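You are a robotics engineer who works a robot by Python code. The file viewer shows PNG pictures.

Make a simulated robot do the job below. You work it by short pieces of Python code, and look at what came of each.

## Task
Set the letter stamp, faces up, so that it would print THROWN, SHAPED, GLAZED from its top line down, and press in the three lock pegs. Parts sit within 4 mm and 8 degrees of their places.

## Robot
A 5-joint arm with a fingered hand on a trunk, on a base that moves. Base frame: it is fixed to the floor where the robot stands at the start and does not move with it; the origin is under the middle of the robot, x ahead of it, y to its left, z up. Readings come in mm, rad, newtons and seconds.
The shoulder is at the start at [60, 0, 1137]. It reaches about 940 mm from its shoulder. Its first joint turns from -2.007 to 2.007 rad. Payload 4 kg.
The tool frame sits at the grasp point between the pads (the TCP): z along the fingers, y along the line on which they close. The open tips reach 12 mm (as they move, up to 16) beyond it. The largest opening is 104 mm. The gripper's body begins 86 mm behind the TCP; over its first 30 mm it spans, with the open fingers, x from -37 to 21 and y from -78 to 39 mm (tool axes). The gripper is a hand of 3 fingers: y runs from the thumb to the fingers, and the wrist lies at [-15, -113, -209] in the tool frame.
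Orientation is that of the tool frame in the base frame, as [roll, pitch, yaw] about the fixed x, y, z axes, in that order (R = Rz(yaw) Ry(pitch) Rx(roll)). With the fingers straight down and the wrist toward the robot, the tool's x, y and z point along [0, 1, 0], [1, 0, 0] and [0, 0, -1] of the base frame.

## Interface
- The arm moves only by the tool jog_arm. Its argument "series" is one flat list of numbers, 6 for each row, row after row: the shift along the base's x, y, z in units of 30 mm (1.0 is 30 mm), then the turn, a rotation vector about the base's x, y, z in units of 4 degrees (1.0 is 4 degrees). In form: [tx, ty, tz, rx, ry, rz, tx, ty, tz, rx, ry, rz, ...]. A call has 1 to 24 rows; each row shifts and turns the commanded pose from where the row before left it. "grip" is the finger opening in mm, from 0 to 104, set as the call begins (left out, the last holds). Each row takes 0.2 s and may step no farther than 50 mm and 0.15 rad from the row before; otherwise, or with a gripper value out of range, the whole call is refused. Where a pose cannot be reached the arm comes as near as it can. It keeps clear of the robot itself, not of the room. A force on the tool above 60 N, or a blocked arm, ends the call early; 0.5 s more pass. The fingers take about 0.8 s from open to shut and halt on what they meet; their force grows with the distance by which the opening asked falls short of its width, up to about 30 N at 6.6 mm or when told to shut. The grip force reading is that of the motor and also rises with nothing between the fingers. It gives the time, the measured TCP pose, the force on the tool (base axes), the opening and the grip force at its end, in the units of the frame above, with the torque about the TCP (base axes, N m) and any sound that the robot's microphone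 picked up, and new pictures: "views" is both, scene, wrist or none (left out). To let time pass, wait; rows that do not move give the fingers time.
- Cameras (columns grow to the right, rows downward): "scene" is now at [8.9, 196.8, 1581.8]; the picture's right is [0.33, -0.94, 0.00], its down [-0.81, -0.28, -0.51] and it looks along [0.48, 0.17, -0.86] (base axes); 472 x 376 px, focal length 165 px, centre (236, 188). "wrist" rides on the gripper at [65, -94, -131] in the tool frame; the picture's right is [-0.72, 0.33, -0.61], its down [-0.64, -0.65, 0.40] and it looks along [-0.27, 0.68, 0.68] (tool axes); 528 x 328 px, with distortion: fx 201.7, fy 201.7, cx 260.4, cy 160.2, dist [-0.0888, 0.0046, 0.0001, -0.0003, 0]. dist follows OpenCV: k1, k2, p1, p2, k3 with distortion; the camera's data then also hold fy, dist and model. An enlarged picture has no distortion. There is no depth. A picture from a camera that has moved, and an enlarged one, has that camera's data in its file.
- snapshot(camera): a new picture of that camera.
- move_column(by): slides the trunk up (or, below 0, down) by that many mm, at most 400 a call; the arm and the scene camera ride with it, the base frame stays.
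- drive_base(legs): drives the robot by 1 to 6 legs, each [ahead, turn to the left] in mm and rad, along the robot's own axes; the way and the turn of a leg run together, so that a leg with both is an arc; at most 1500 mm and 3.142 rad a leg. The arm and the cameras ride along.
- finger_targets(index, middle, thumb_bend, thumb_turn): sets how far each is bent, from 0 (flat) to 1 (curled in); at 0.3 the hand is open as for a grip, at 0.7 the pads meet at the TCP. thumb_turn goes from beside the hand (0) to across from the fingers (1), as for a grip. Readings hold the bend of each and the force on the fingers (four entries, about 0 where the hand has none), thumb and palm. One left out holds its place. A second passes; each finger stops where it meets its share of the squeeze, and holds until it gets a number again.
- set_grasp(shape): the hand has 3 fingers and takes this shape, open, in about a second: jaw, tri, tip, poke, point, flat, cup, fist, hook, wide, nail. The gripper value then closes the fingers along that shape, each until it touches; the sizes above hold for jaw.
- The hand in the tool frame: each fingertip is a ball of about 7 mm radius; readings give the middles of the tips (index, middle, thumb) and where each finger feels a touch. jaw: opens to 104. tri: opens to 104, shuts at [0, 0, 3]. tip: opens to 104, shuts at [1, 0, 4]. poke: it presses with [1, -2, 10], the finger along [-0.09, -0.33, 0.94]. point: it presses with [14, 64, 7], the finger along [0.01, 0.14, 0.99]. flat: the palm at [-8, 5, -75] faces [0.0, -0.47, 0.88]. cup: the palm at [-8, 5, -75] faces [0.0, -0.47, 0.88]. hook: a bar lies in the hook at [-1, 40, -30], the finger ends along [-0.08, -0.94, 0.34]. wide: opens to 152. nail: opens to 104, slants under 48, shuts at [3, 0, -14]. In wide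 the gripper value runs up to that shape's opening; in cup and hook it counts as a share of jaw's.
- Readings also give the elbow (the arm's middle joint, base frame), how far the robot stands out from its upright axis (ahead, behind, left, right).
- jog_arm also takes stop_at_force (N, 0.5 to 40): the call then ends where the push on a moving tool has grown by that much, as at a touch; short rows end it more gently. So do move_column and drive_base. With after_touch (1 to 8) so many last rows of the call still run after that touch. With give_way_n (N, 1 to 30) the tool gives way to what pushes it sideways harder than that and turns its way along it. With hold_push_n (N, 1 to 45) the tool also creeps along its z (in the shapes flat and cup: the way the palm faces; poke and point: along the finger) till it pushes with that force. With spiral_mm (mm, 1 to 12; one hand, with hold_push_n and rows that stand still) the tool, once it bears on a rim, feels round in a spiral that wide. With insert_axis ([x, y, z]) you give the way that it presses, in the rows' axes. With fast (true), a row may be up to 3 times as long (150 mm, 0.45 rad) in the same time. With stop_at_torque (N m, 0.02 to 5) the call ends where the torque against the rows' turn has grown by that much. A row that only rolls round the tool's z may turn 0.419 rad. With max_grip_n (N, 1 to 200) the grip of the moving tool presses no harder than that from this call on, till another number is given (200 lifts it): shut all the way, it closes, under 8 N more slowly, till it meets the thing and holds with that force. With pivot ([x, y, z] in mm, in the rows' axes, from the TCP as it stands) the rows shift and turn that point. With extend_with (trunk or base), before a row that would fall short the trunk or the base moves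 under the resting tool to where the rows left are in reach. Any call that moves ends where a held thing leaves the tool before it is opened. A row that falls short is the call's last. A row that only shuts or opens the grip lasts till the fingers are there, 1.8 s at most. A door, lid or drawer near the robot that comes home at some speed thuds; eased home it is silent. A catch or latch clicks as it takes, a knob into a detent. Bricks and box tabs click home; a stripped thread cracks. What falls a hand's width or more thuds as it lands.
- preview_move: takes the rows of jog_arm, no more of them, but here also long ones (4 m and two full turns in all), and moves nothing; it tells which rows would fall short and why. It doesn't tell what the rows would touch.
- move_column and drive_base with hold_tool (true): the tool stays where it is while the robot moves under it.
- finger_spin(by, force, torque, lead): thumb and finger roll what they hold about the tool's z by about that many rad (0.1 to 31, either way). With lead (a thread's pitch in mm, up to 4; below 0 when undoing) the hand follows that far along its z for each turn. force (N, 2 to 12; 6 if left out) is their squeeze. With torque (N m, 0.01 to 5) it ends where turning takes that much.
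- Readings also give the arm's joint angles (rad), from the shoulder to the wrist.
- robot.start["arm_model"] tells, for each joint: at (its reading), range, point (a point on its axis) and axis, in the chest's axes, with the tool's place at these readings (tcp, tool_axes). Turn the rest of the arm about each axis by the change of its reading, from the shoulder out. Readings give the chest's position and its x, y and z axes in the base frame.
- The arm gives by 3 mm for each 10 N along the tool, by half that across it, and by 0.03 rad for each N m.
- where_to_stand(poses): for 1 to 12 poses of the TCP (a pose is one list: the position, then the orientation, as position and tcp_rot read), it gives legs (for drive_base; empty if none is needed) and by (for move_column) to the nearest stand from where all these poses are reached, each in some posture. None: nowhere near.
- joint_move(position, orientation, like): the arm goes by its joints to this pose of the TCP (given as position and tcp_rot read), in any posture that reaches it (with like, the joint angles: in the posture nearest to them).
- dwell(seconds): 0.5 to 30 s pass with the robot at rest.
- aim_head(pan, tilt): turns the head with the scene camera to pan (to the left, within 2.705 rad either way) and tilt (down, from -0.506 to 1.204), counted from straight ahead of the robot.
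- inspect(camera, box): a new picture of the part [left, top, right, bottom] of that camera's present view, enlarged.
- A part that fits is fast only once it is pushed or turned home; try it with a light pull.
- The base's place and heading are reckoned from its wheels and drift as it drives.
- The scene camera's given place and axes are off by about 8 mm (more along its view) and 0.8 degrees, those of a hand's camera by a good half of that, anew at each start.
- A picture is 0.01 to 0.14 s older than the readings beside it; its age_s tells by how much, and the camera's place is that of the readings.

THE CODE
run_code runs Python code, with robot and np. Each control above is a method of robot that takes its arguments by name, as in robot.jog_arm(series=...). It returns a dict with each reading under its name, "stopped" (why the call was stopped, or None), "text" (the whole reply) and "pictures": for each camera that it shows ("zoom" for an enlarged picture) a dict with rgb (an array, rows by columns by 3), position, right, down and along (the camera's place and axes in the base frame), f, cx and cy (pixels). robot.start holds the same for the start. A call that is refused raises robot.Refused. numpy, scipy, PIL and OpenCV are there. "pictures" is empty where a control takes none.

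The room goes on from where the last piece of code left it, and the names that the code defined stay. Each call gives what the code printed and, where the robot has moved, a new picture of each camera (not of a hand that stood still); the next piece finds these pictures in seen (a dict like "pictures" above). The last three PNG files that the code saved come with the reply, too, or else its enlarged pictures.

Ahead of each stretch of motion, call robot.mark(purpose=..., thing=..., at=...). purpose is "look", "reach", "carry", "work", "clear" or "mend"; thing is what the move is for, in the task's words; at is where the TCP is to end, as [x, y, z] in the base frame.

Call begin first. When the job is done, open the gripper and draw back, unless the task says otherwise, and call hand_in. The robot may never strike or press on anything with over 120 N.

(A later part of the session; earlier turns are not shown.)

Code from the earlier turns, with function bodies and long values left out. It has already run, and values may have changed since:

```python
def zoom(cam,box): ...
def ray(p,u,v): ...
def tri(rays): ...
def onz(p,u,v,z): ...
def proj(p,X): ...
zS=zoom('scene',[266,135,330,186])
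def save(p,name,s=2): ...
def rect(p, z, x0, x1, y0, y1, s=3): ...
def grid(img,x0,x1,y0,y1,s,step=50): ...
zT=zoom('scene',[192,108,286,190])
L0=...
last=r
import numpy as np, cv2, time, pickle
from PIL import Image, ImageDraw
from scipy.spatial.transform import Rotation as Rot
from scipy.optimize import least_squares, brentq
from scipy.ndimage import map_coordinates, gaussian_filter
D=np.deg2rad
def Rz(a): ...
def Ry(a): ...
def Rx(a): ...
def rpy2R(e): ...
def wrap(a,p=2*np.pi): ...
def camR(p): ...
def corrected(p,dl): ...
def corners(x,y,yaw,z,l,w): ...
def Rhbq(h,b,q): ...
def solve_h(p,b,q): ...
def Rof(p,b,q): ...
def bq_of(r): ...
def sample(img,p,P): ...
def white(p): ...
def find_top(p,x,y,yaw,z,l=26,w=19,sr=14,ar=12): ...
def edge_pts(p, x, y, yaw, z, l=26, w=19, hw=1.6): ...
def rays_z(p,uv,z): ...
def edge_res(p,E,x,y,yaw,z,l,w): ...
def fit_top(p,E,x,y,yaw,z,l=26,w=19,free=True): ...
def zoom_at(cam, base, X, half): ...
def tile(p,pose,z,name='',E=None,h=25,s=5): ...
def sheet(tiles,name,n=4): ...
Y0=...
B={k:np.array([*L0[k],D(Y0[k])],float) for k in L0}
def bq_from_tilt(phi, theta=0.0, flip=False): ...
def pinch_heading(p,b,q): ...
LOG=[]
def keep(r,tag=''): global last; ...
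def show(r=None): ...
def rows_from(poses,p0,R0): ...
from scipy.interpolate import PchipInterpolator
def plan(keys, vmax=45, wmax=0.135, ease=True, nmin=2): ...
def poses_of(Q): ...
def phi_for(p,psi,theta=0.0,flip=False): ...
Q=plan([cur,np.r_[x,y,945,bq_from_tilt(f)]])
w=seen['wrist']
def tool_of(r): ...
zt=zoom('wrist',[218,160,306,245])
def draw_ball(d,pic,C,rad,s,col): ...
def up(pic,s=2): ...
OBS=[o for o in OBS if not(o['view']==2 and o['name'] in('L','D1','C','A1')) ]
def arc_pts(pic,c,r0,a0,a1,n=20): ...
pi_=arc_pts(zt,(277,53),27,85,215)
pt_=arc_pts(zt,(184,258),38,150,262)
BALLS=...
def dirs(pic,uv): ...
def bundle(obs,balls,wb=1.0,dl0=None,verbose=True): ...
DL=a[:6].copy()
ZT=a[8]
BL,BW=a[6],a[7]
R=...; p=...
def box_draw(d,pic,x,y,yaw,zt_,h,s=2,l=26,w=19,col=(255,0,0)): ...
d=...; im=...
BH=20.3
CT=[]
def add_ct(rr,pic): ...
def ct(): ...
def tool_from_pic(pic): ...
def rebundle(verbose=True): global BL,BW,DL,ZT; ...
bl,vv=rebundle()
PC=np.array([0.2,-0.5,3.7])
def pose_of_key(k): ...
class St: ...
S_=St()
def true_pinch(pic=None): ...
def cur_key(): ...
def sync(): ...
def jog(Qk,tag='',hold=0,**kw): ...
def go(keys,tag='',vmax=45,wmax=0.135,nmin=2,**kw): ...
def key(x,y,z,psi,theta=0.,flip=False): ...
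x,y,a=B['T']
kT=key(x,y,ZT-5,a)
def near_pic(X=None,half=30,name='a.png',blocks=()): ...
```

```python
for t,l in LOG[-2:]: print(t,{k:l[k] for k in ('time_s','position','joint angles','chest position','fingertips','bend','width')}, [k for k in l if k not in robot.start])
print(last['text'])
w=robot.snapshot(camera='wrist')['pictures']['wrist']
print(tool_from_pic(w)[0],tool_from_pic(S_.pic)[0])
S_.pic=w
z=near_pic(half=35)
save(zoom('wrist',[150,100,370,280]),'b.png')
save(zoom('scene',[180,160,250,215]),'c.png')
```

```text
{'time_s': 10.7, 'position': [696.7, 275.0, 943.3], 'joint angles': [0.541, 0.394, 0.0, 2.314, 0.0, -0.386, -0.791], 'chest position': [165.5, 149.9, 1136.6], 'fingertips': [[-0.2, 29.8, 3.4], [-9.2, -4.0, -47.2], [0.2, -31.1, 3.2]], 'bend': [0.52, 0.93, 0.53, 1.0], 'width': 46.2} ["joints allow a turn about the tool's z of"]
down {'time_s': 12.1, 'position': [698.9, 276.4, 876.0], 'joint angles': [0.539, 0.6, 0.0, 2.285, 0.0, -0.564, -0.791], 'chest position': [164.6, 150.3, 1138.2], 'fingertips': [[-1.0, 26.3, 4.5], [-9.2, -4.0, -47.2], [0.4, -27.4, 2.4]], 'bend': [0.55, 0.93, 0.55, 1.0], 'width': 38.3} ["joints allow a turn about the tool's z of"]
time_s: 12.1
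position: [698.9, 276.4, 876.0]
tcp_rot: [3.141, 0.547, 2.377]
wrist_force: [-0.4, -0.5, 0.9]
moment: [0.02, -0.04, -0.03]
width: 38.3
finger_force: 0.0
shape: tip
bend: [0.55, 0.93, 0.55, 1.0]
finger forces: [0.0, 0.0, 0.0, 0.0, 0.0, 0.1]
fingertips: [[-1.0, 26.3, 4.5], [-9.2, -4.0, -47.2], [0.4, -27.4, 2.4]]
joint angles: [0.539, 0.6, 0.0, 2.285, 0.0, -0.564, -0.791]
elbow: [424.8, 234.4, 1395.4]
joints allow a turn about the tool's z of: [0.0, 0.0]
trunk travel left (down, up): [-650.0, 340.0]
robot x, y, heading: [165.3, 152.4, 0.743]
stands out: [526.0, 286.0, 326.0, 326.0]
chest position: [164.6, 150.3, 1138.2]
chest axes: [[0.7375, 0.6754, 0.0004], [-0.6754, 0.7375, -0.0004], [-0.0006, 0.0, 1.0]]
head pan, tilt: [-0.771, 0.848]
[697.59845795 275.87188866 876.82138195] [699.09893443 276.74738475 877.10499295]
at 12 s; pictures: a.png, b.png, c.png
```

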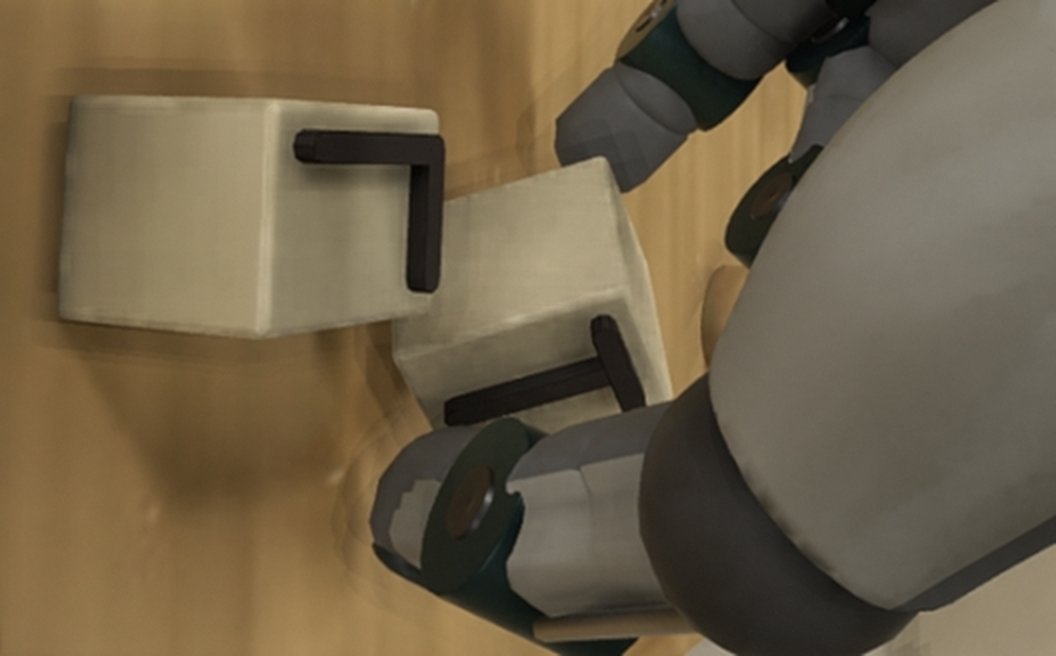

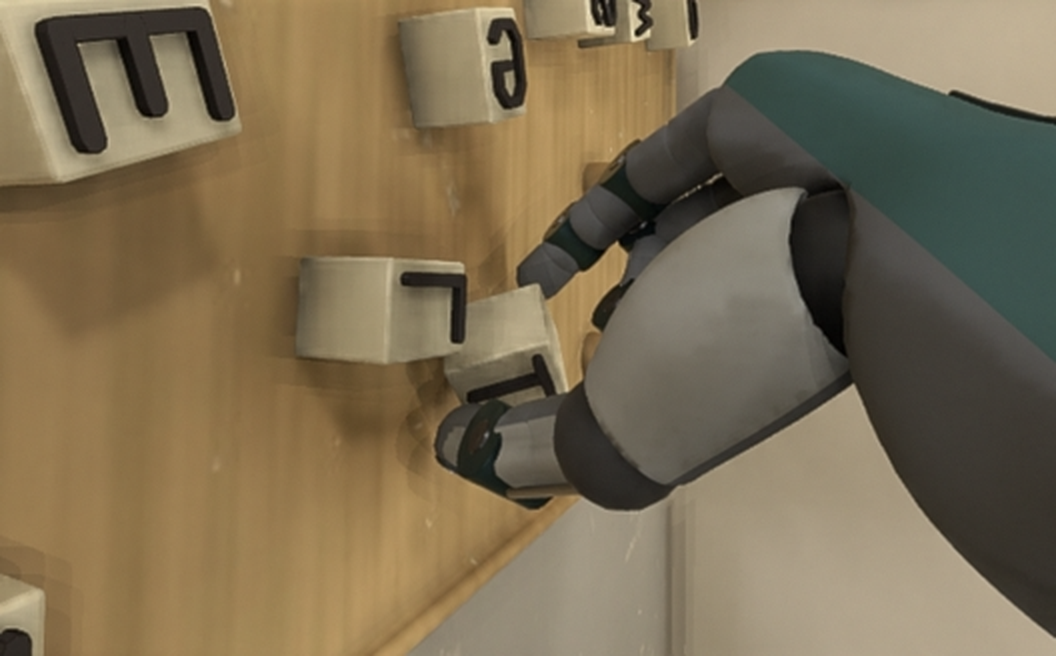

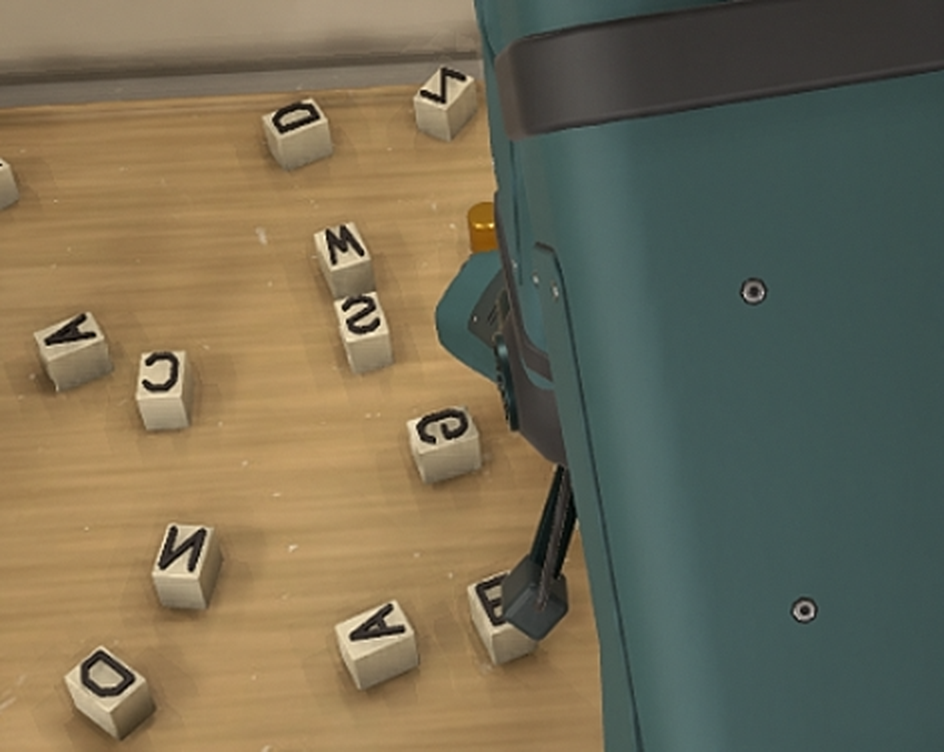

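```python
pc=corrected(z,DL)
Pm=np.array([[BL/2,BW/2,BH/2],[-BL/2,BW/2,BH/2],[BL/2,BW/2,-BH/2],[BL/2,-BW/2,-BH/2]])
uv=np.array([[627,290],[398,360],[603,157],[647,262]])/2-.5
p,R=tool_from_pic(z)
def res(a):
    Rb=Rot.from_euler('xyz',a[3:]).as_matrix(); return (proj(pc,Pm@Rb.T+a[:3])-uv).ravel()
s=least_squares(res,[695,272,870,0,-0.8,0.8]); print(s.x[:3].round(1),np.degrees(s.x[3:]).round(1),s.fun.round(1))
Rb=Rot.from_euler('xyz',s.x[3:]).as_matrix()
sg=np.array([[i,j,k] for k in(1,-1) for i,j in((1,1),(1,-1),(-1,-1),(-1,1))])*[BL/2,BW/2,BH/2]
C=sg@Rb.T+s.x[:3]; print(C.round(1))
tips=[p+R@np.array(t) for t in last['fingertips']]; print(np.round(tips,1))
for t in (tips[0],tips[2]):
    l=Rb.T@(t-s.x[:3]); print(l.round(1),np.linalg.norm(np.maximum(np.abs(l)-[BL/2,BW/2,BH/2],0)).round(1))
def box6(d,pic,c,Rb,s=2,col=(255,0,0)):
    uv=(proj(pic,sg@Rb.T+c)+.5)*s
    for i in range(4):
        for A_,B_ in ((i,(i+1)%4),(4+i,4+(i+1)%4),(i,i+4)):
            for t in np.linspace(0,1,25): d.point(tuple(uv[A_]*(1-t)+uv[B_]*t),fill=col)
im=up(pc); d=ImageDraw.Draw(im); box6(d,pc,s.x[:3],Rb); box_draw(d,pc,657,285.3,D(180),ZT,BH,l=BL,w=BW,col=(0,0,255))
for t in (tips[0],tips[2]): draw_ball(d,pc,t,7.3,2,(0,255,0))
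im.save('a.png')
```

```text
[702.  273.2 871.2] [  0.7 -63.7  47.6] [ 0.2 -0.1 -0.2 -0.1 -0.1  0.4  0.1 -0.2]
[[692.8 276.8 887.3]
 [706.8 264.3 887.2]
 [699.1 255.9 864.2]
 [685.1 268.4 864.3]
 [704.9 290.4 878.3]
 [718.9 277.9 878.2]
 [711.2 269.5 855.2]
 [697.2 282.  855.3]]
[[718.1 292.6 873.5]
 [682.8 284.5 921.9]
 [679.3 255.5 874.5]]
[ 13.3   1.  -21.6] 11.5
[-9.6  5.2 26.8] 16.7
at 12 s; pictures: a.png
```

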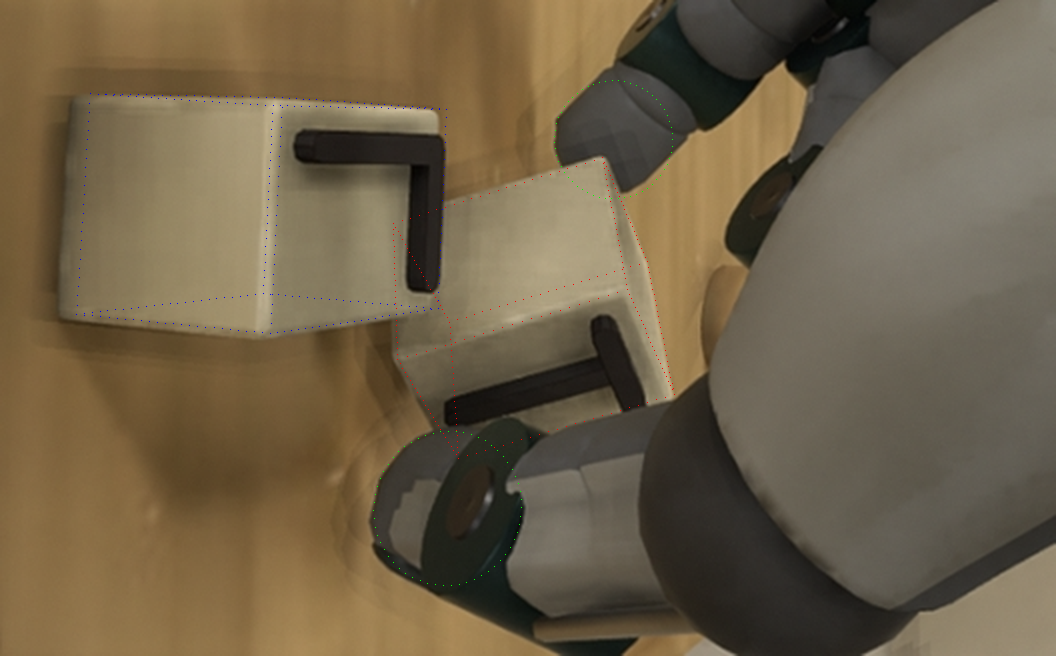

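```python
def on_toolx(pic,u,v,x0):
    p,R=tool_from_pic(pic); o,d=ray(corrected(pic,DL),u,v); o=R.T@(o-p); d=R.T@d; return o+d*(x0-o[0])/d[0]
for nm,(u,v),x0 in (('thumb hinge',(470,503),9),('thumb joint',(745,515),2),('thumb link upper edge',(600,418),2),('thumb ball',(445,507),0.4),('idx ring',(680,80),0),('middle hinge',(770,200),-2)):
    print(nm,on_toolx(z,u/2-.5,v/2-.5,x0).round(1))
print('block corners in tool axes',((C-p)@R).round(1))
uv5=np.array([[627,290],[398,360],[603,157],[647,262]])/2-.5
for hh in (19,20.3,22,24):
    Pm=np.array([[BL/2,BW/2,hh/2],[-BL/2,BW/2,hh/2],[BL/2,BW/2,-hh/2],[BL/2,-BW/2,-hh/2]])
    s2=least_squares(lambda a:(proj(pc,Pm@Rot.from_euler('xyz',a[3:]).as_matrix().T+a[:3])-uv5).ravel(),s.x); print(hh,s2.x[:3].round(1),np.degrees(s2.x[3:]).round(1),np.abs(s2.fun).max().round(1))
z2=zoom('wrist',[215,168,303,223]); save(z2,'a.png')
```

```text
thumb hinge [  9.  -37.1 -19. ]
thumb joint [  2.  -39.6 -46.8]
thumb link upper edge [  2.  -24.5 -22.2]
thumb ball [  0.4 -27.2   3. ]
idx ring [ 0.  29.6 -7.6]
middle hinge [ -2.    1.6 -31. ]
block corners in tool axes [[ -1.9  -2.6 -11.1]
 [-17.9  -2.   -1.3]
 [ -6.1 -13.4  18.6]
 [  9.8 -14.1   8.7]
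 [  3.3  15.5  -3.8]
 [-12.6  16.2   6.1]
 [ -0.9   4.8  25.9]
 [ 15.1   4.1  16.1]]
19 [700.4 273.4 872. ] [  2.5 -63.7  47.9] 1.4
20.3 [702.  273.2 871.2] [  0.7 -63.7  47.6] 0.4
22 [703.9 272.9 870.4] [ -1.6 -63.6  47.2] 0.6
24 [705.8 272.6 869.4] [ -4.2 -63.5  46.9] 1.6
at 12 s; pictures: a.png
```

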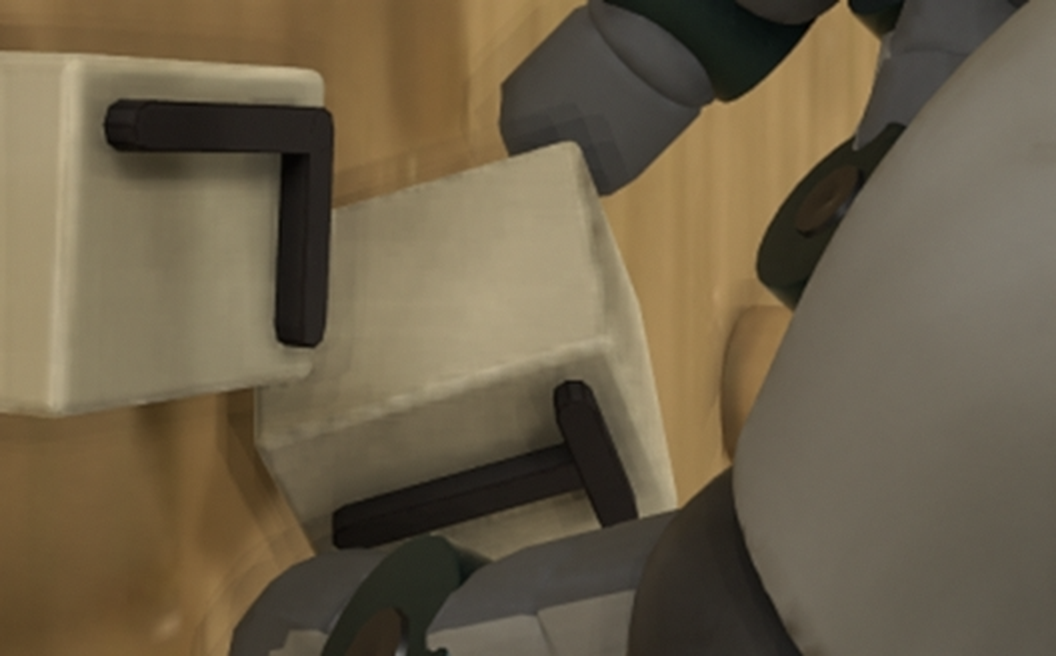

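```python
r=keep(robot.dwell(seconds=0.5)); show()
w=robot.snapshot(camera='wrist')['pictures']['wrist']; S_.pic=w
print(tool_from_pic(w)[0])
z=near_pic(half=35)
```

```text
t 13.0 p [699.3, 276.7, 876.2] rot [-3.14, 0.545, 2.378] F [0.2, 0.1, -0.1] w 37.4 ff 0.1 [0.1, 0.0, 0.0, 0.1, 0.1, 0.1] tips [[-1.0, 26.3, 4.5], [-9.2, -4.0, -47.2], [0.0, -27.5, 3.3]] j [0.539, 0.6, 0.0, 2.286, 0.0, -0.564, -0.791] stop None
[697.68625054 275.88794462 876.89366449]
at 13 s; pictures: scene, wrist, a.png
```

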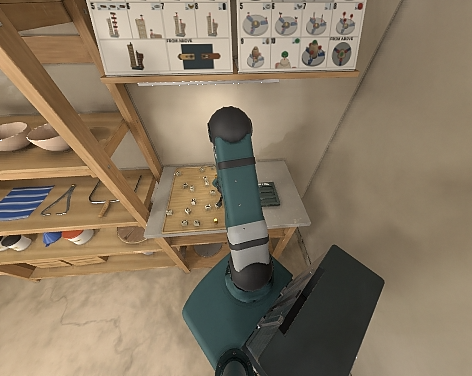

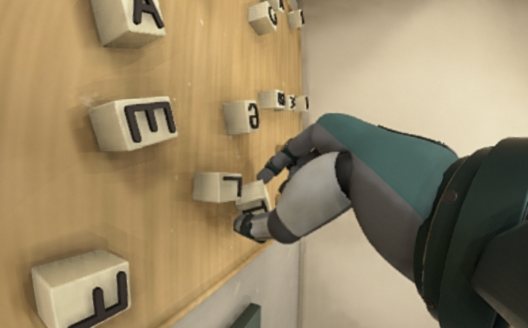

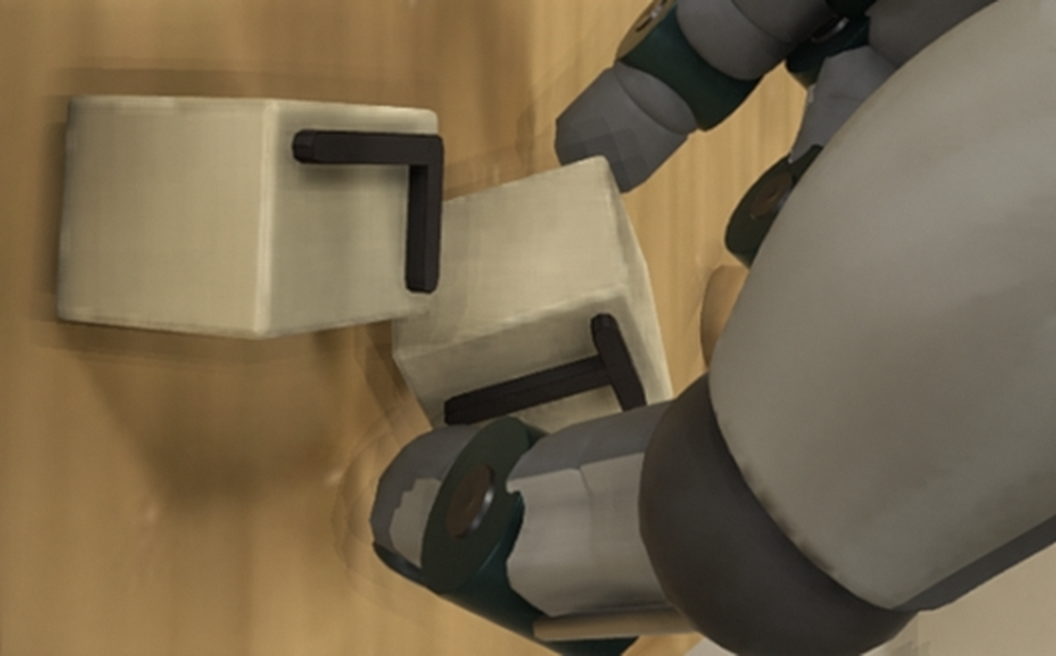

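```python
sync()
p,R=tool_from_pic(S_.pic); th=p+R@np.array([0.2,-27.4,3.0]); off=true_pinch()-th
E0=np.array([704.2,275.7,856.]); ax=np.array([np.cos(D(47.6)),np.sin(D(47.6)),0]); zz=np.array([0,0,1.])
pts=[(-27,25),(-20,29),(-12,32),(-3,34),(4,35),(4,46)]
keys=[np.r_[E0+s_*ax+z_*zz+off,S_.bq] for s_,z_ in pts]
robot.mark(purpose='mend',thing='letter T',at=list(keys[-1][:3]))
r=go(keys,'mend',vmax=4.5,stop_at_force=8)
S_.pic=robot.snapshot(camera='wrist')['pictures']['wrist']
z=near_pic(X=np.array([710,283,872.]),half=40)
```

```text
mend n 13 t 16.0 pinch [728.21 301.55 902.05] err [2.42 3.74 0.63] rerr [ 0.38  0.15 -0.12] F [0.2, 0.0, 0.3] w 37.4 ff 0.1 [0.1, 0.0, 0.1, 0.1, 0.1, 0.0] tips [-1.0, 26.3, 4.5] [0.0, -27.5, 3.3]
at 16 s; pictures: scene, wrist, a.png
```

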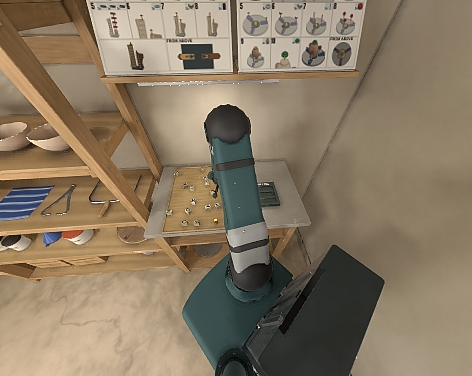

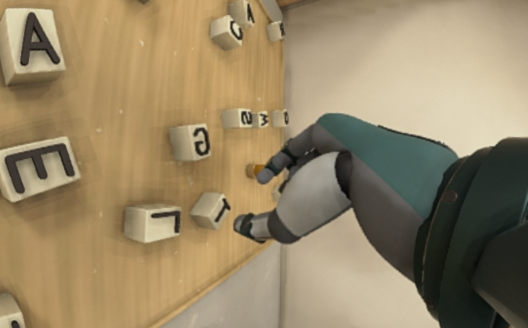

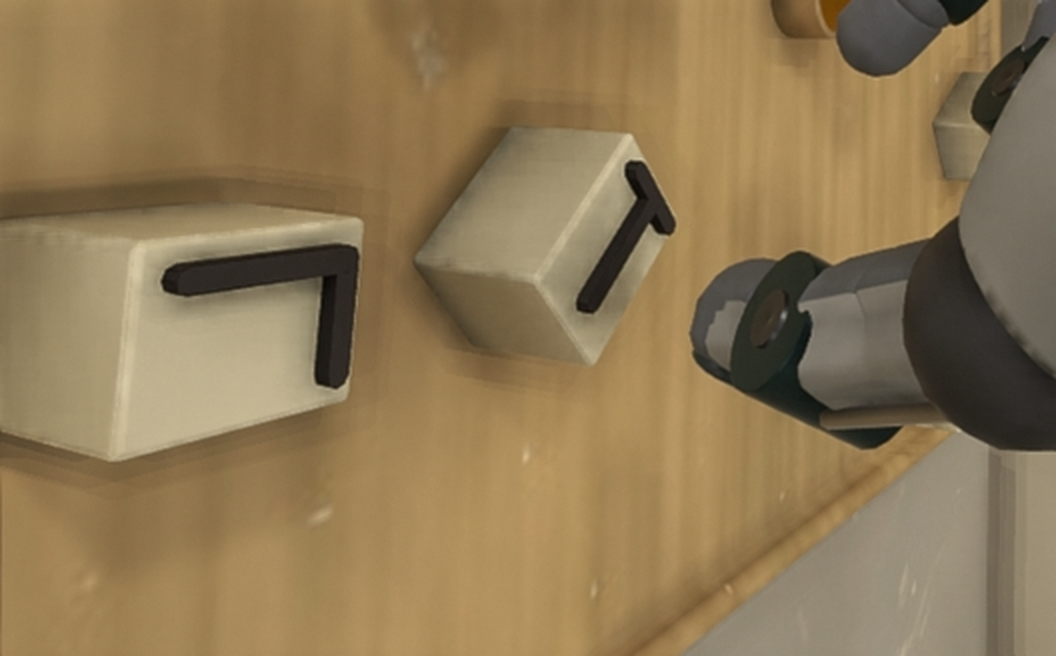

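```python
print('true pinch now',true_pinch().round(2),'aim',keys[-1][:3].round(2))
p,R=tool_from_pic(S_.pic); print(np.degrees(Rot.from_matrix(R@S_.R.T).as_rotvec()).round(2)); print(last['text'])
print(robot.preview_move(series=[0]*6)['text'], [(S_.p+S_.R@np.array(t)).round(1) for t in last['fingertips']])
VIEW=2
def measure(names,add=True,sr=6,ar=9,name='t.png',guess={},update=True,zt_=None):
    global VIEW
    VIEW+=1; tiles=[]; out={}
    zt_=ZT if zt_ is None else zt_
    for k in names:
        x,y,a=guess.get(k,B[k]); z=zoom_at('wrist',S_.pic,[x,y,zt_],24+sr)
        if z is None: print(k,'out of view'); continue
        pc=corrected(z,DL)
        sc,x,y,a=find_top(pc,x,y,a,zt_,BL,BW,sr=sr,ar=ar); E=edge_pts(pc,x,y,a,zt_,BL,BW,hw=1.2)
        if len(E)<15: print(k,'few'); continue
        ps,sd=fit_top(pc,E,x,y,a,zt_,BL,BW)
        ok=abs(ps[3]-BL)<0.5 and abs(ps[4]-BW)<0.5 and len(E)>38 and len(set(E[:,0]))>=3
        print(k,round(sc,1),ps[:2].round(2),np.degrees(ps[2]).round(1),'moved',(ps[:2]-B[k][:2]).round(2),np.degrees(wrap(ps[2]-B[k][2])).round(1),ps[3:].round(2),len(E),round(sd,2),'' if ok else 'DOUBT')
        tiles.append(tile(pc,ps,zt_,k,E)); out[k]=ps
        if ok and add: OBS.append(dict(view=VIEW,cam='wrist',name=NAME.get(k,k),pic=z,E=E,ps=ps))
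        if ok and update: B[k]=ps[:3].copy()
    if tiles and name: sheet(tiles,name)
    return out
NAME={'T':'T_b'}
m=measure(['T','G','L','E2','A2','S','W','C','A1'],guess={'T':[712,285,D(47)],'L':[657,285.3,D(180)]},sr=8)
bl,vv=rebundle(); print(vv.round(4))
```

```text
true pinch now [728.21 301.55 902.05] aim [725.79 297.81 901.42]
[ 0.38  0.15 -0.12]
time_s: 16.0
position: [727.1, 302.3, 904.9]
tcp_rot: [3.137, 0.542, 2.407]
wrist_force: [0.2, 0.0, 0.3]
moment: [-0.03, -0.02, -0.01]
width: 37.4
finger_force: 0.1
shape: tip
bend: [0.55, 0.93, 0.56, 1.0]
finger forces: [0.1, 0.0, 0.1, 0.1, 0.1, 0.0]
fingertips: [[-1.0, 26.3, 4.5], [-9.2, -4.0, -47.2], [0.0, -27.5, 3.3]]
joint angles: [0.503, 0.557, 0.0, 2.194, 0.0, -0.429, -0.784]
elbow: [412.6, 240.3, 1405.8]
joints allow a turn about the tool's z of: [0.0, 0.0]
trunk travel left (down, up): [-650.0, 340.0]
robot x, y, heading: [165.3, 152.4, 0.743]
stands out: [563.0, 286.0, 326.0, 326.0]
chest position: [164.6, 151.4, 1136.5]
chest axes: [[0.7374, 0.6754, -0.0001], [-0.6754, 0.7374, 0.0], [0.0001, 0.0, 1.0]]
head pan, tilt: [-0.771, 0.848]
every row is in reach
fingertips at the last pose, as now bent (base frame): [[745.0, 320.0, 903.0], [711.0, 310.0, 951.0], [709.0, 281.0, 903.0]] [array([744.7, 316.8, 901.4]), array([709.7, 307.5, 949.8]), array([707.8, 277.7, 901.9])]
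T 23.5 [713.19 289.01] 45.2 moved [14.38 13.13] -1.0 [26.2  19.11] 61 0.09 
G 31.5 [682.82 343.61] 110.3 moved [1.87 1.83] -0.1 [25.81 19.16] 57 0.05 
L 30.4 [656.79 287.01] 180.7 moved [-2.71 -0.59] 0.7 [26.34 18.78] 54 0.07 DOUBT
E2 44.9 [594.03 315.46] -155.9 moved [1.4  1.65] 0.0 [25.77 18.91] 65 0.04 
A2 44.5 [582.4  363.93] 117.4 moved [1.38 1.84] -0.1 [25.78 18.73] 66 0.06 
S 33.2 [746.54 382.54] 17.6 moved [1.85 1.71] -0.1 [25.72 18.85] 51 0.06 
W 38.6 [789.48 395.01] -157.2 moved [1.89 1.93] -0.1 [26.73 18.72] 58 0.07 DOUBT
C 28.5 [716.41 465.31] 3.2 moved [-3.59 -2.69] 0.2 [26.31 19.53] 53 0.07 DOUBT
A1 25.5 [739.22 508.24] 119.1 moved [-4.28 -3.36] 0.4 [26.21 18.74] 40 0.08 
dl [-0.93  1.83 -6.49] [ 0.25  0.2  -0.17] sd [0.63 0.84 2.13] [0.18 0.07 0.12] l,w,z,r [ 25.91  18.88 879.68   6.85   7.34] [0.12 0.09 1.03 0.48 0.43] cost 41.8 1328
[[-6.060e-02 -1.063e-01  6.580e-02  1.000e-04  5.000e-04  2.000e-04]
 [ 4.806e-01 -4.757e-01  3.599e-01  2.000e-04 -0.000e+00  4.000e-04]
 [-4.884e-01  5.540e-01 -4.775e-01 -1.000e-04 -6.000e-04 -7.000e-04]]
at 16 s; pictures: scene, wrist, t.png
```

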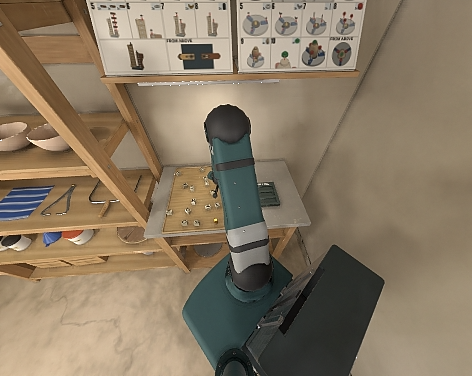

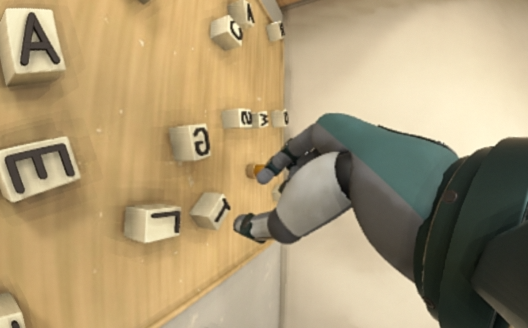

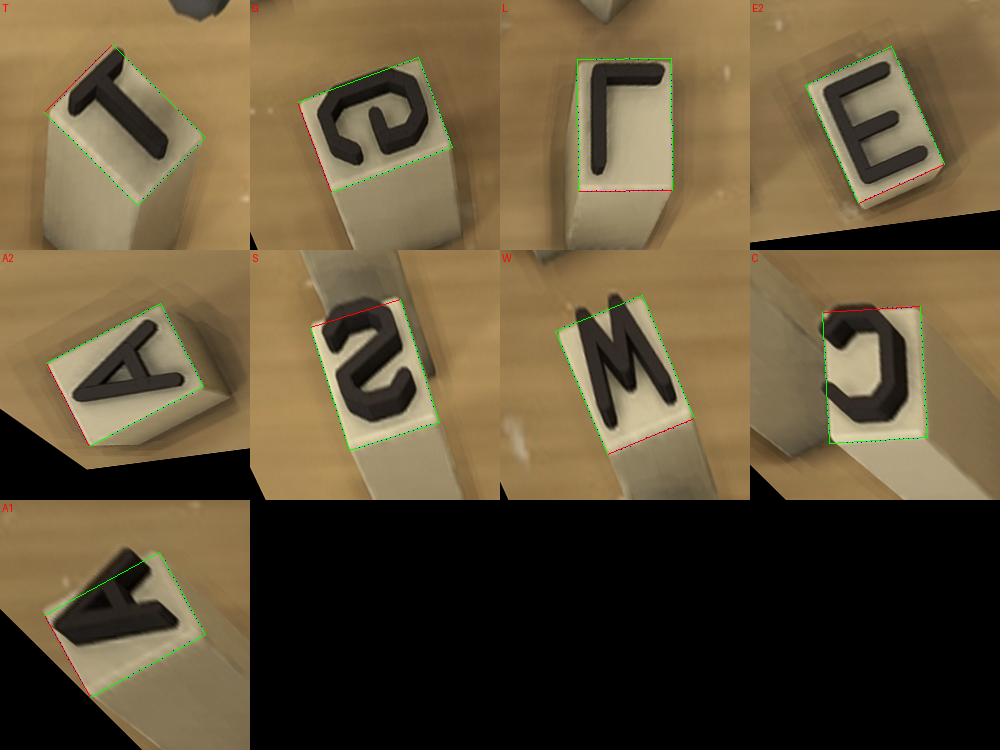

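```python
def bundle(obs,balls,wb=1.0,dl0=None,verbose=True,sp=0.8,sr=0.002):
    names=sorted({o['name'] for o in obs}); views=sorted({o['view'] for o in obs})
    first={n:[o for o in obs if o['name']==n][-1]['ps'][:3] for n in names}
    x0=np.r_[DL,26,19,ZT,7,7,np.concatenate([first[n] for n in names]),np.zeros(6*len(views))]
    nb=11+3*len(names)
    def res(a):
        out=[a[:3]/[3,3,5],a[3:6]/0.006,(a[9:11]-7.3)/0.5,(a[6:8]-[25.9,18.9])/0.15]
        for o in obs:
            i=names.index(o['name']); j=views.index(o['view'])
            pc=corrected(o['pic'],a[:6]+a[nb+6*j:nb+6*j+6])
            out.append(edge_res(pc,o['E'],*a[11+3*i:14+3*i],a[8],a[6],a[7])/0.6)
        for b in balls:
            pc=corrected(b['pic'],a[:6]); dd=dirs(pc,b['uv'])
            out.append(wb*(np.linalg.norm(np.cross(dd,b['C']-pc['position']),axis=1)-a[9+b['k']])/1.8)
        v=a[nb:].reshape(-1,6); out+= [v[:,:3].ravel()/sp,v[:,3:].ravel()/sr]
        return np.concatenate(out)
    s=least_squares(res,x0,x_scale='jac',loss='soft_l1'); a=s.x
    cov=np.linalg.inv(s.jac.T@s.jac); sd=np.sqrt(np.diag(cov))
    if verbose: print('dl',a[:3].round(2),np.degrees(a[3:6]).round(2),'sd',sd[:3].round(2),np.degrees(sd[3:6]).round(2),'l,w,z,r',a[6:11].round(2),sd[6:11].round(2),'cost',round(s.cost,1),len(s.fun))
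    return a,{n:a[11+3*i:14+3*i] for i,n in enumerate(names)},dict(zip(views,a[nb:].reshape(-1,6)))
# add the wide-open fingertips of view 1 (picture b was zoom [190,100,370,290]; it was overwritten, so use the present view instead)
zt2=zoom('wrist',[218,160,306,245]); p,R=tool_from_pic(zt2)
tips=np.array(last['fingertips']); pcz=corrected(zt2,DL)
im=up(zt2); d=ImageDraw.Draw(im)
for i,(a0,a1) in ((0,(70,130)),(2,(165,262))):
    Cc=p+R@tips[i]; c=proj(pcz,Cc); r0=7.3*zt2['f']/((Cc-pcz['position'])@pcz['along'])
    uvp=arc_pts(zt2,c,r0,a0,a1)
    for P in uvp: d.ellipse([(P[0]+.5)*2-1,(P[1]+.5)*2-1,(P[0]+.5)*2+1,(P[1]+.5)*2+1],fill=(0,255,0))
    draw_ball(d,pcz,Cc,7.3,2,(255,0,0))
    if i==2: BALLS.append(dict(pic=zt2,uv=uvp,tip=tips[i],k=1))
im.save('a.png')
t0=time.time(); bl,vv=rebundle(); print(time.time()-t0); print({k:np.r_[v[:3].round(2),np.degrees(v[3:]).round(2)] for k,v in vv.items()})
for k in bl:
    if k not in('T','T_b'): B[k]=bl[k].copy()
B['T']=bl['T_b'].copy(); print({k:(v[:2].round(1),np.degrees(v[2]).round(1)) for k,v in bl.items()})
# scene view 0
SOBS=[]; tiles=[]
for k in L0:
    x,y=L0[k]; a=D(Y0[k]); pic=zT
    sc,x,y,a=find_top(pic,x,y,a,872,26.3,19.2,sr=4,ar=9); E=edge_pts(pic,x,y,a,872,26.3,19.2,hw=2.0)
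    if len(E)<10: print(k,'few'); continue
    ps,sd=fit_top(pic,E,x,y,a,872,26.3,19.2,free=False)
    SOBS.append(dict(name=k,pic=pic,E=E,ps=ps)); tiles.append(tile(pic,ps,872,k,E,h=20))
sheet(tiles,'t.png',5)
```

```text
dl [-1.15  1.79 -4.98] [ 0.11  0.21 -0.13] sd [0.65 1.01 2.56] [0.24 0.11 0.17] l,w,z,r [ 25.87  18.86 878.93   7.16   7.47] [0.11 0.09 1.63 0.43 0.41] cost 22.9 1350
8.822821378707886
{1: array([-0.08, -0.24,  0.16,  0.01,  0.11, -0.  ]), 2: array([ 0.5 , -0.48,  0.26,  0.  , -0.03,  0.02]), 3: array([-0.58,  0.79, -0.62,  0.01, -0.03, -0.03])}
{'A1': (array([736.3, 507.5]), np.float64(119.5)), 'A2': (array([579.3, 363.3]), np.float64(117.4)), 'D1': (array([872.1, 424.1]), np.float64(-60.9)), 'E1': (array([891.7, 300.9]), np.float64(34.2)), 'E2': (array([590.9, 314.8]), np.float64(-156.0)), 'F': (array([573.3, 249.2]), np.float64(3.4)), 'G': (array([679.6, 342.8]), np.float64(110.2)), 'P': (array([853.6, 246.7]), np.float64(-148.2)), 'S': (array([743.6, 381.8]), np.float64(17.6)), 'T': (array([697.4, 276.5]), np.float64(46.1)), 'T_b': (array([710. , 288.2]), np.float64(45.4)), 'W': (array([786.8, 394.1]), np.float64(-157.2)), 'Z': (array([891.6, 355.3]), np.float64(-28.8))}
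E1 few
at 16 s; pictures: a.png, t.png
```

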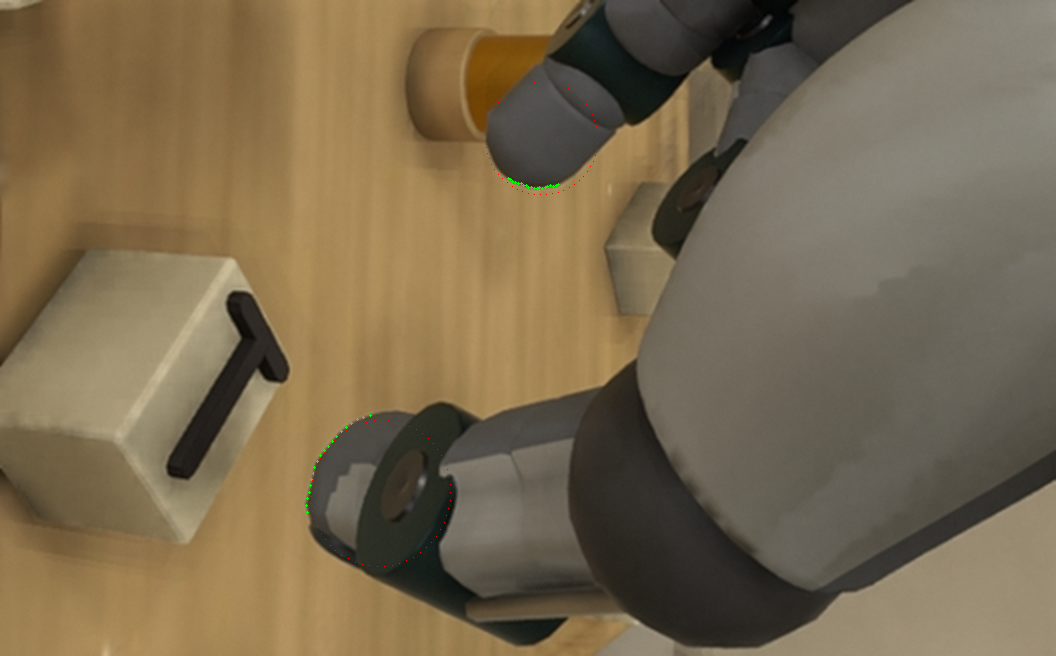

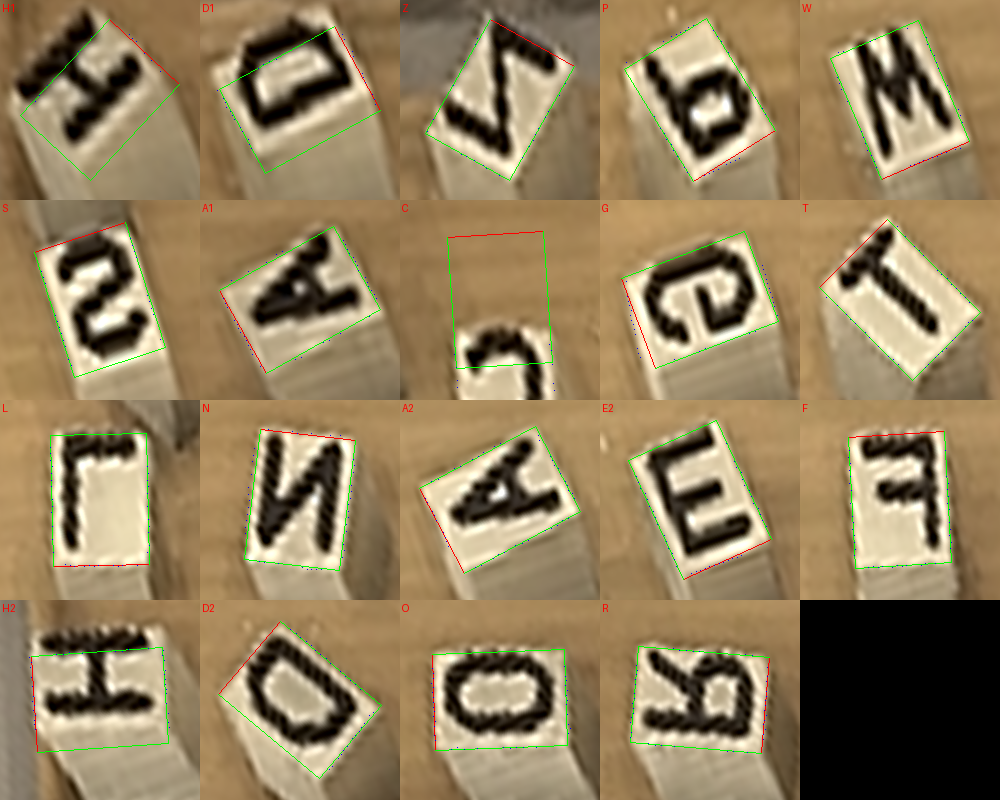

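```python
good=['Z','P','W','S','A1','G','T','A2','E2','F']
def res(v): return np.r_[np.concatenate([edge_res(corrected(o['pic'],v),o['E'],*bl[o['name']],ZT,26.4,19.4) for o in SOBS if o['name'] in good])/1.5,v[:3]/12,v[3:]/0.015]
s=least_squares(res,np.zeros(6),loss='soft_l1',x_scale=[1,1,1,.001,.001,.001]); V0=s.x; print(V0[:3].round(1),np.degrees(V0[3:]).round(2),np.std(s.fun)*1.5)
for o in SOBS:
    pc=corrected(o['pic'],V0); P=onz(pc,*proj(o['pic'],[*o['ps'][:2],872]),ZT)
    ps,sd=fit_top(pc,o['E'],P[0],P[1],o['ps'][2],ZT,26.4,19.4,free=False)
    k=o['name']; print(k,ps[:2].round(1),np.degrees(ps[2]).round(1),(ps[:2]-bl[k][:2]).round(1) if k in bl else '')
    if k in('N','D2','O','R','L'): B[k]=ps[:3].copy()
    if k=='H1': B[k]=ps[:3]+[3.5,3.8,0]
    if k=='H2': B[k]=ps[:3]+[4,0,0]
B['C']=np.array([713.3,464.5,D(3.2)])
pS=corrected(zS,V0)
grid(rect(pS,868,570,770,-40,170,5),570,770,-40,170,5,step=10).save('stamp.png')
grid(rect(corrected(zT,V0),ZT,450,930,200,620,2),450,930,200,620,2).save('tray.png')
```

```text
[5.4 3.2 1. ] [-0.67  0.01 -0.12] 0.35748604749030594
H1 [838.2 565. ] -42.8 
D1 [867.8 422. ] -62.6 [-4.2 -2.1]
Z [891.7 355.3] -29.6 [ 0.1 -0. ]
P [853.6 246.4] -148.4 [ 0.  -0.3]
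W [786.8 394.2] -155.6 [0.  0.1]
S [745.1 382.5] 19.3 [1.4 0.7]
A1 [736.4 507.5] 119.9 [0.1 0. ]
C [755.5 467.1] 3.9 
G [680.3 342.9] 109.2 [0.6 0.1]
T [697.5 276.6] 44.9 [0.1 0.1]
L [653.6 286.1] 180.3 
N [619.4 442.5] -6.5 
A2 [579.2 363.2] 118.4 [-0.1 -0.1]
E2 [590.8 314.7] -156.3 [-0.1 -0.1]
F [573.4 249.2] 3.1 [0. 0.]
H2 [550.3 557.7] 93.8 
D2 [560.3 463.8] 50.4 
O [490.5 468.8] 92.0 
R [488.1 410.2] -94.2
at 16 s; pictures: stamp.png, tray.png
```

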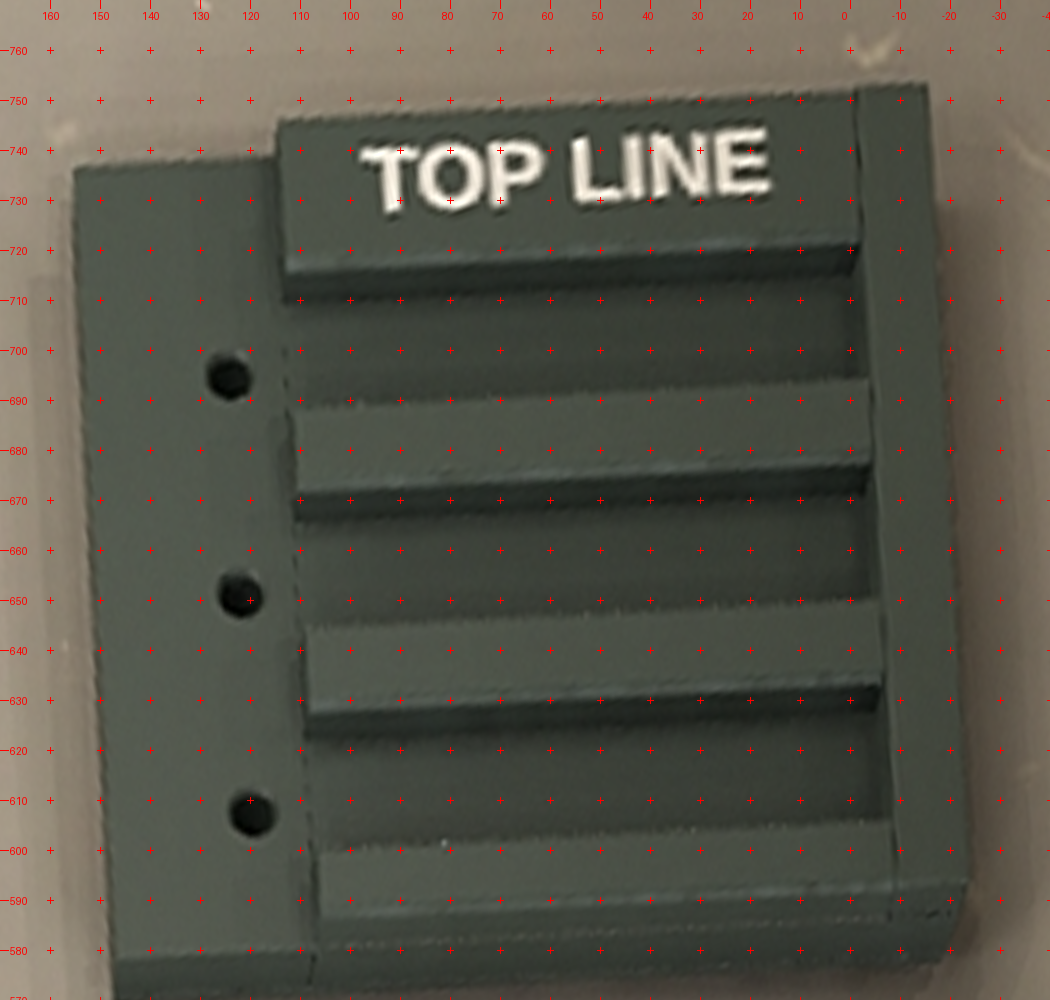

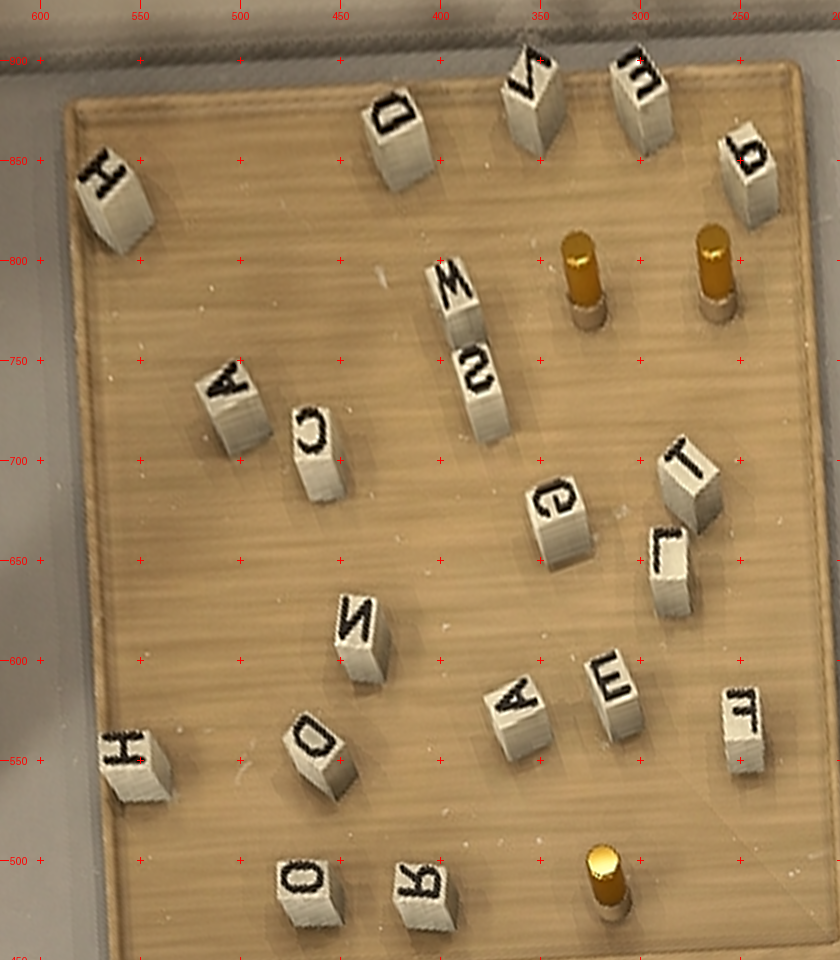

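```python
def plan(keys,vmax=46,wmax=0.138,v0=20,k0=1.0,v1=12,k1=1.0,nmin=1):
    K=np.array(keys,float); g=vmax/wmax; sc=np.array([1,1,1,g,g])
    d=np.r_[0,np.cumsum(np.sqrt(np.linalg.norm(np.diff(K,axis=0)*sc,axis=1)+1e-6))]
    f=PchipInterpolator(d,K); t=np.linspace(0,d[-1],400); Q=f(t)
    PR=[(k[:3],Rof(k[:3],k[3],k[4])) for k in Q]
    Rs=Rot.from_matrix(np.array([a[1] for a in PR]))
    c=np.maximum(np.linalg.norm(np.diff(Q[:,:3],axis=0),axis=1),(Rs[1:]*Rs[:-1].inv()).magnitude()*g)+1e-9
    s=np.r_[0,np.cumsum(c)]; sm=(s[1:]+s[:-1])/2
    v=np.minimum(vmax,np.minimum(v0+k0*sm,v1+k1*(s[-1]-sm)))
    T=np.r_[0,np.cumsum(c/v)]; n=max(int(np.ceil(T[-1]-1e-6)),nmin)
    return f(np.interp(np.arange(1,n+1)/n*T[-1],T,t))
def go(keys,tag='',pl={},**kw):
    Qk=plan([cur_key()]+[np.array(k,float) for k in keys],**pl)
    while len(Qk)>24:
        raise RuntimeError('too many rows %d'%len(Qk))
    return jog(Qk,tag,**kw)
SLOW_END=dict(v1=2.5,k1=0.43)
S_.v=vv[3].copy()
def true_pinch(pic=None):
    p,R=tool_from_pic(corrected(S_.pic,S_.v) if pic is None else pic); return p+R@PC
def cam(z): return corrected(z,DL+S_.v)
_jog=jog
def jog(Qk,tag='',hold=0,**kw):
    poses=[pose_of_key(k) for k in Qk]; poses+= [poses[-1]]*hold
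    rows=rows_from(poses,S_.p,S_.R)
    pv=robot.preview_move(series=rows)['text']
    if not pv.startswith('every row is in reach'): raise RuntimeError(pv)
    r=keep(robot.jog_arm(series=rows,views='wrist',**kw),tag)
    S_.pic=r['pictures']['wrist']; S_.v=np.zeros(6); add_ct(r,S_.pic)
    S_.p,S_.R=poses[-1]; S_.bq=np.array(Qk[-1][3:]); S_.aim=np.array(Qk[-1])
    report(r,tag+' n%d'%len(poses)); return r
def report(r,tag):
    tp=true_pinch(); p,R=tool_from_pic(S_.pic); p2,R2=tool_of(r)
    extra=[l for l in r['text'].split('\n') if l.split(':')[0] not in robot.start and not l.startswith('joints allow')]
    print(tag,'t',r['time_s'],'pinch',tp.round(1),'err cam',(tp-S_.aim[:3]).round(1),'read',(p2+R2@PC-S_.aim[:3]).round(1),'rerr',np.degrees(Rot.from_matrix(R@S_.R.T).as_rotvec()).round(2),'F',r['wrist_force'],'w',r['width'],'ff',r['finger_force'],r['finger forces'],'tips',r['fingertips'][0],r['fingertips'][2],'STOP '+str(r['stopped']) if r['stopped'] else '',extra)
def localize(names,sr=4,name=None,verbose=True):
    # place the present camera in the map by standing blocks
    obs=[];tiles=[]
    for k in names:
        x,y,a=B[k]; z=zoom_at('wrist',S_.pic,[x,y,ZT],24+sr)
        if z is None: continue
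        pc=corrected(z,DL); sc,x,y,a=find_top(pc,x,y,a,ZT,BL,BW,sr=sr,ar=3); E=edge_pts(pc,x,y,a,ZT,BL,BW,hw=1.2)
        if len(E)<25: continue
        ps,sd=fit_top(pc,E,x,y,a,ZT,BL,BW)
        if abs(ps[3]-BL)<0.8 and abs(ps[4]-BW)<0.8: obs.append((k,z,E)); tiles.append(tile(pc,ps,ZT,k,E))
    if not obs: print('no landmarks'); return
    def res(v): return np.r_[np.concatenate([edge_res(corrected(z,DL+v),E,*B[k],ZT,BL,BW) for k,z,E in obs])/1.2,v[:3]/0.8,v[3:]/0.002]
    s=least_squares(res,np.zeros(6),loss='soft_l1',x_scale=[1,1,1,.002,.002,.002]); S_.v=s.x
    if verbose: print('loc',[o[0] for o in obs],s.x[:3].round(2),np.degrees(s.x[3:]).round(2),'rms',round(np.std(s.fun[:-6])*1.2,2),'pinch',true_pinch().round(2),'err',(true_pinch()-S_.aim[:3]).round(2))
    if name: sheet(tiles,name)
def near_pic(X=None,half=30,name='a.png',blocks=(),balls=True):
    X=true_pinch() if X is None else X
    z=zoom_at('wrist',S_.pic,X,half); pc=cam(z); im=up(pc); d=ImageDraw.Draw(im)
    for b in blocks: box_draw(d,pc,b[0],b[1],b[2],b[3] if len(b)>3 else ZT,BH,l=BL,w=BW)
    if name: im.save(name)
    return z
BH=21.0
sync(); x,y,a=B['T']
robot.mark(purpose='reach',thing='letter T',at=[x,y,ZT-4.5])
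kT=key(x,y,ZT-4.5,a); kU=kT.copy(); kU[2]=ZT+14
r=go([kU,kT],'down',pl=dict(v0=10,**SLOW_END),grip=44)
localize(['G','L','E2','A2','S'],name='t.png')
z=near_pic(blocks=[B['T']])
```

```text
down n6 t 17.5 pinch [709.3 288.8 875.5] err cam [-0.7  0.6  1. ] read [-1.8  0.7  1.3] rerr [ 0.18 -0.06  0.01] F [0.1, 0.1, -0.1] w 41.9 ff 0.1 [0.0, 0.0, 0.0, 0.0, 0.0, 0.1] tips [-0.1, 28.5, 4.0] [0.1, -29.6, 2.6]  []
loc ['G', 'E2', 'A2', 'S'] [-0.21 -0.42 -0.26] [-0.   -0.01 -0.01] rms 0.08 pinch [708.96 289.18 875.38] err [-1.07  0.99  0.94]
at 18 s; pictures: scene, wrist, t.png, a.png
```

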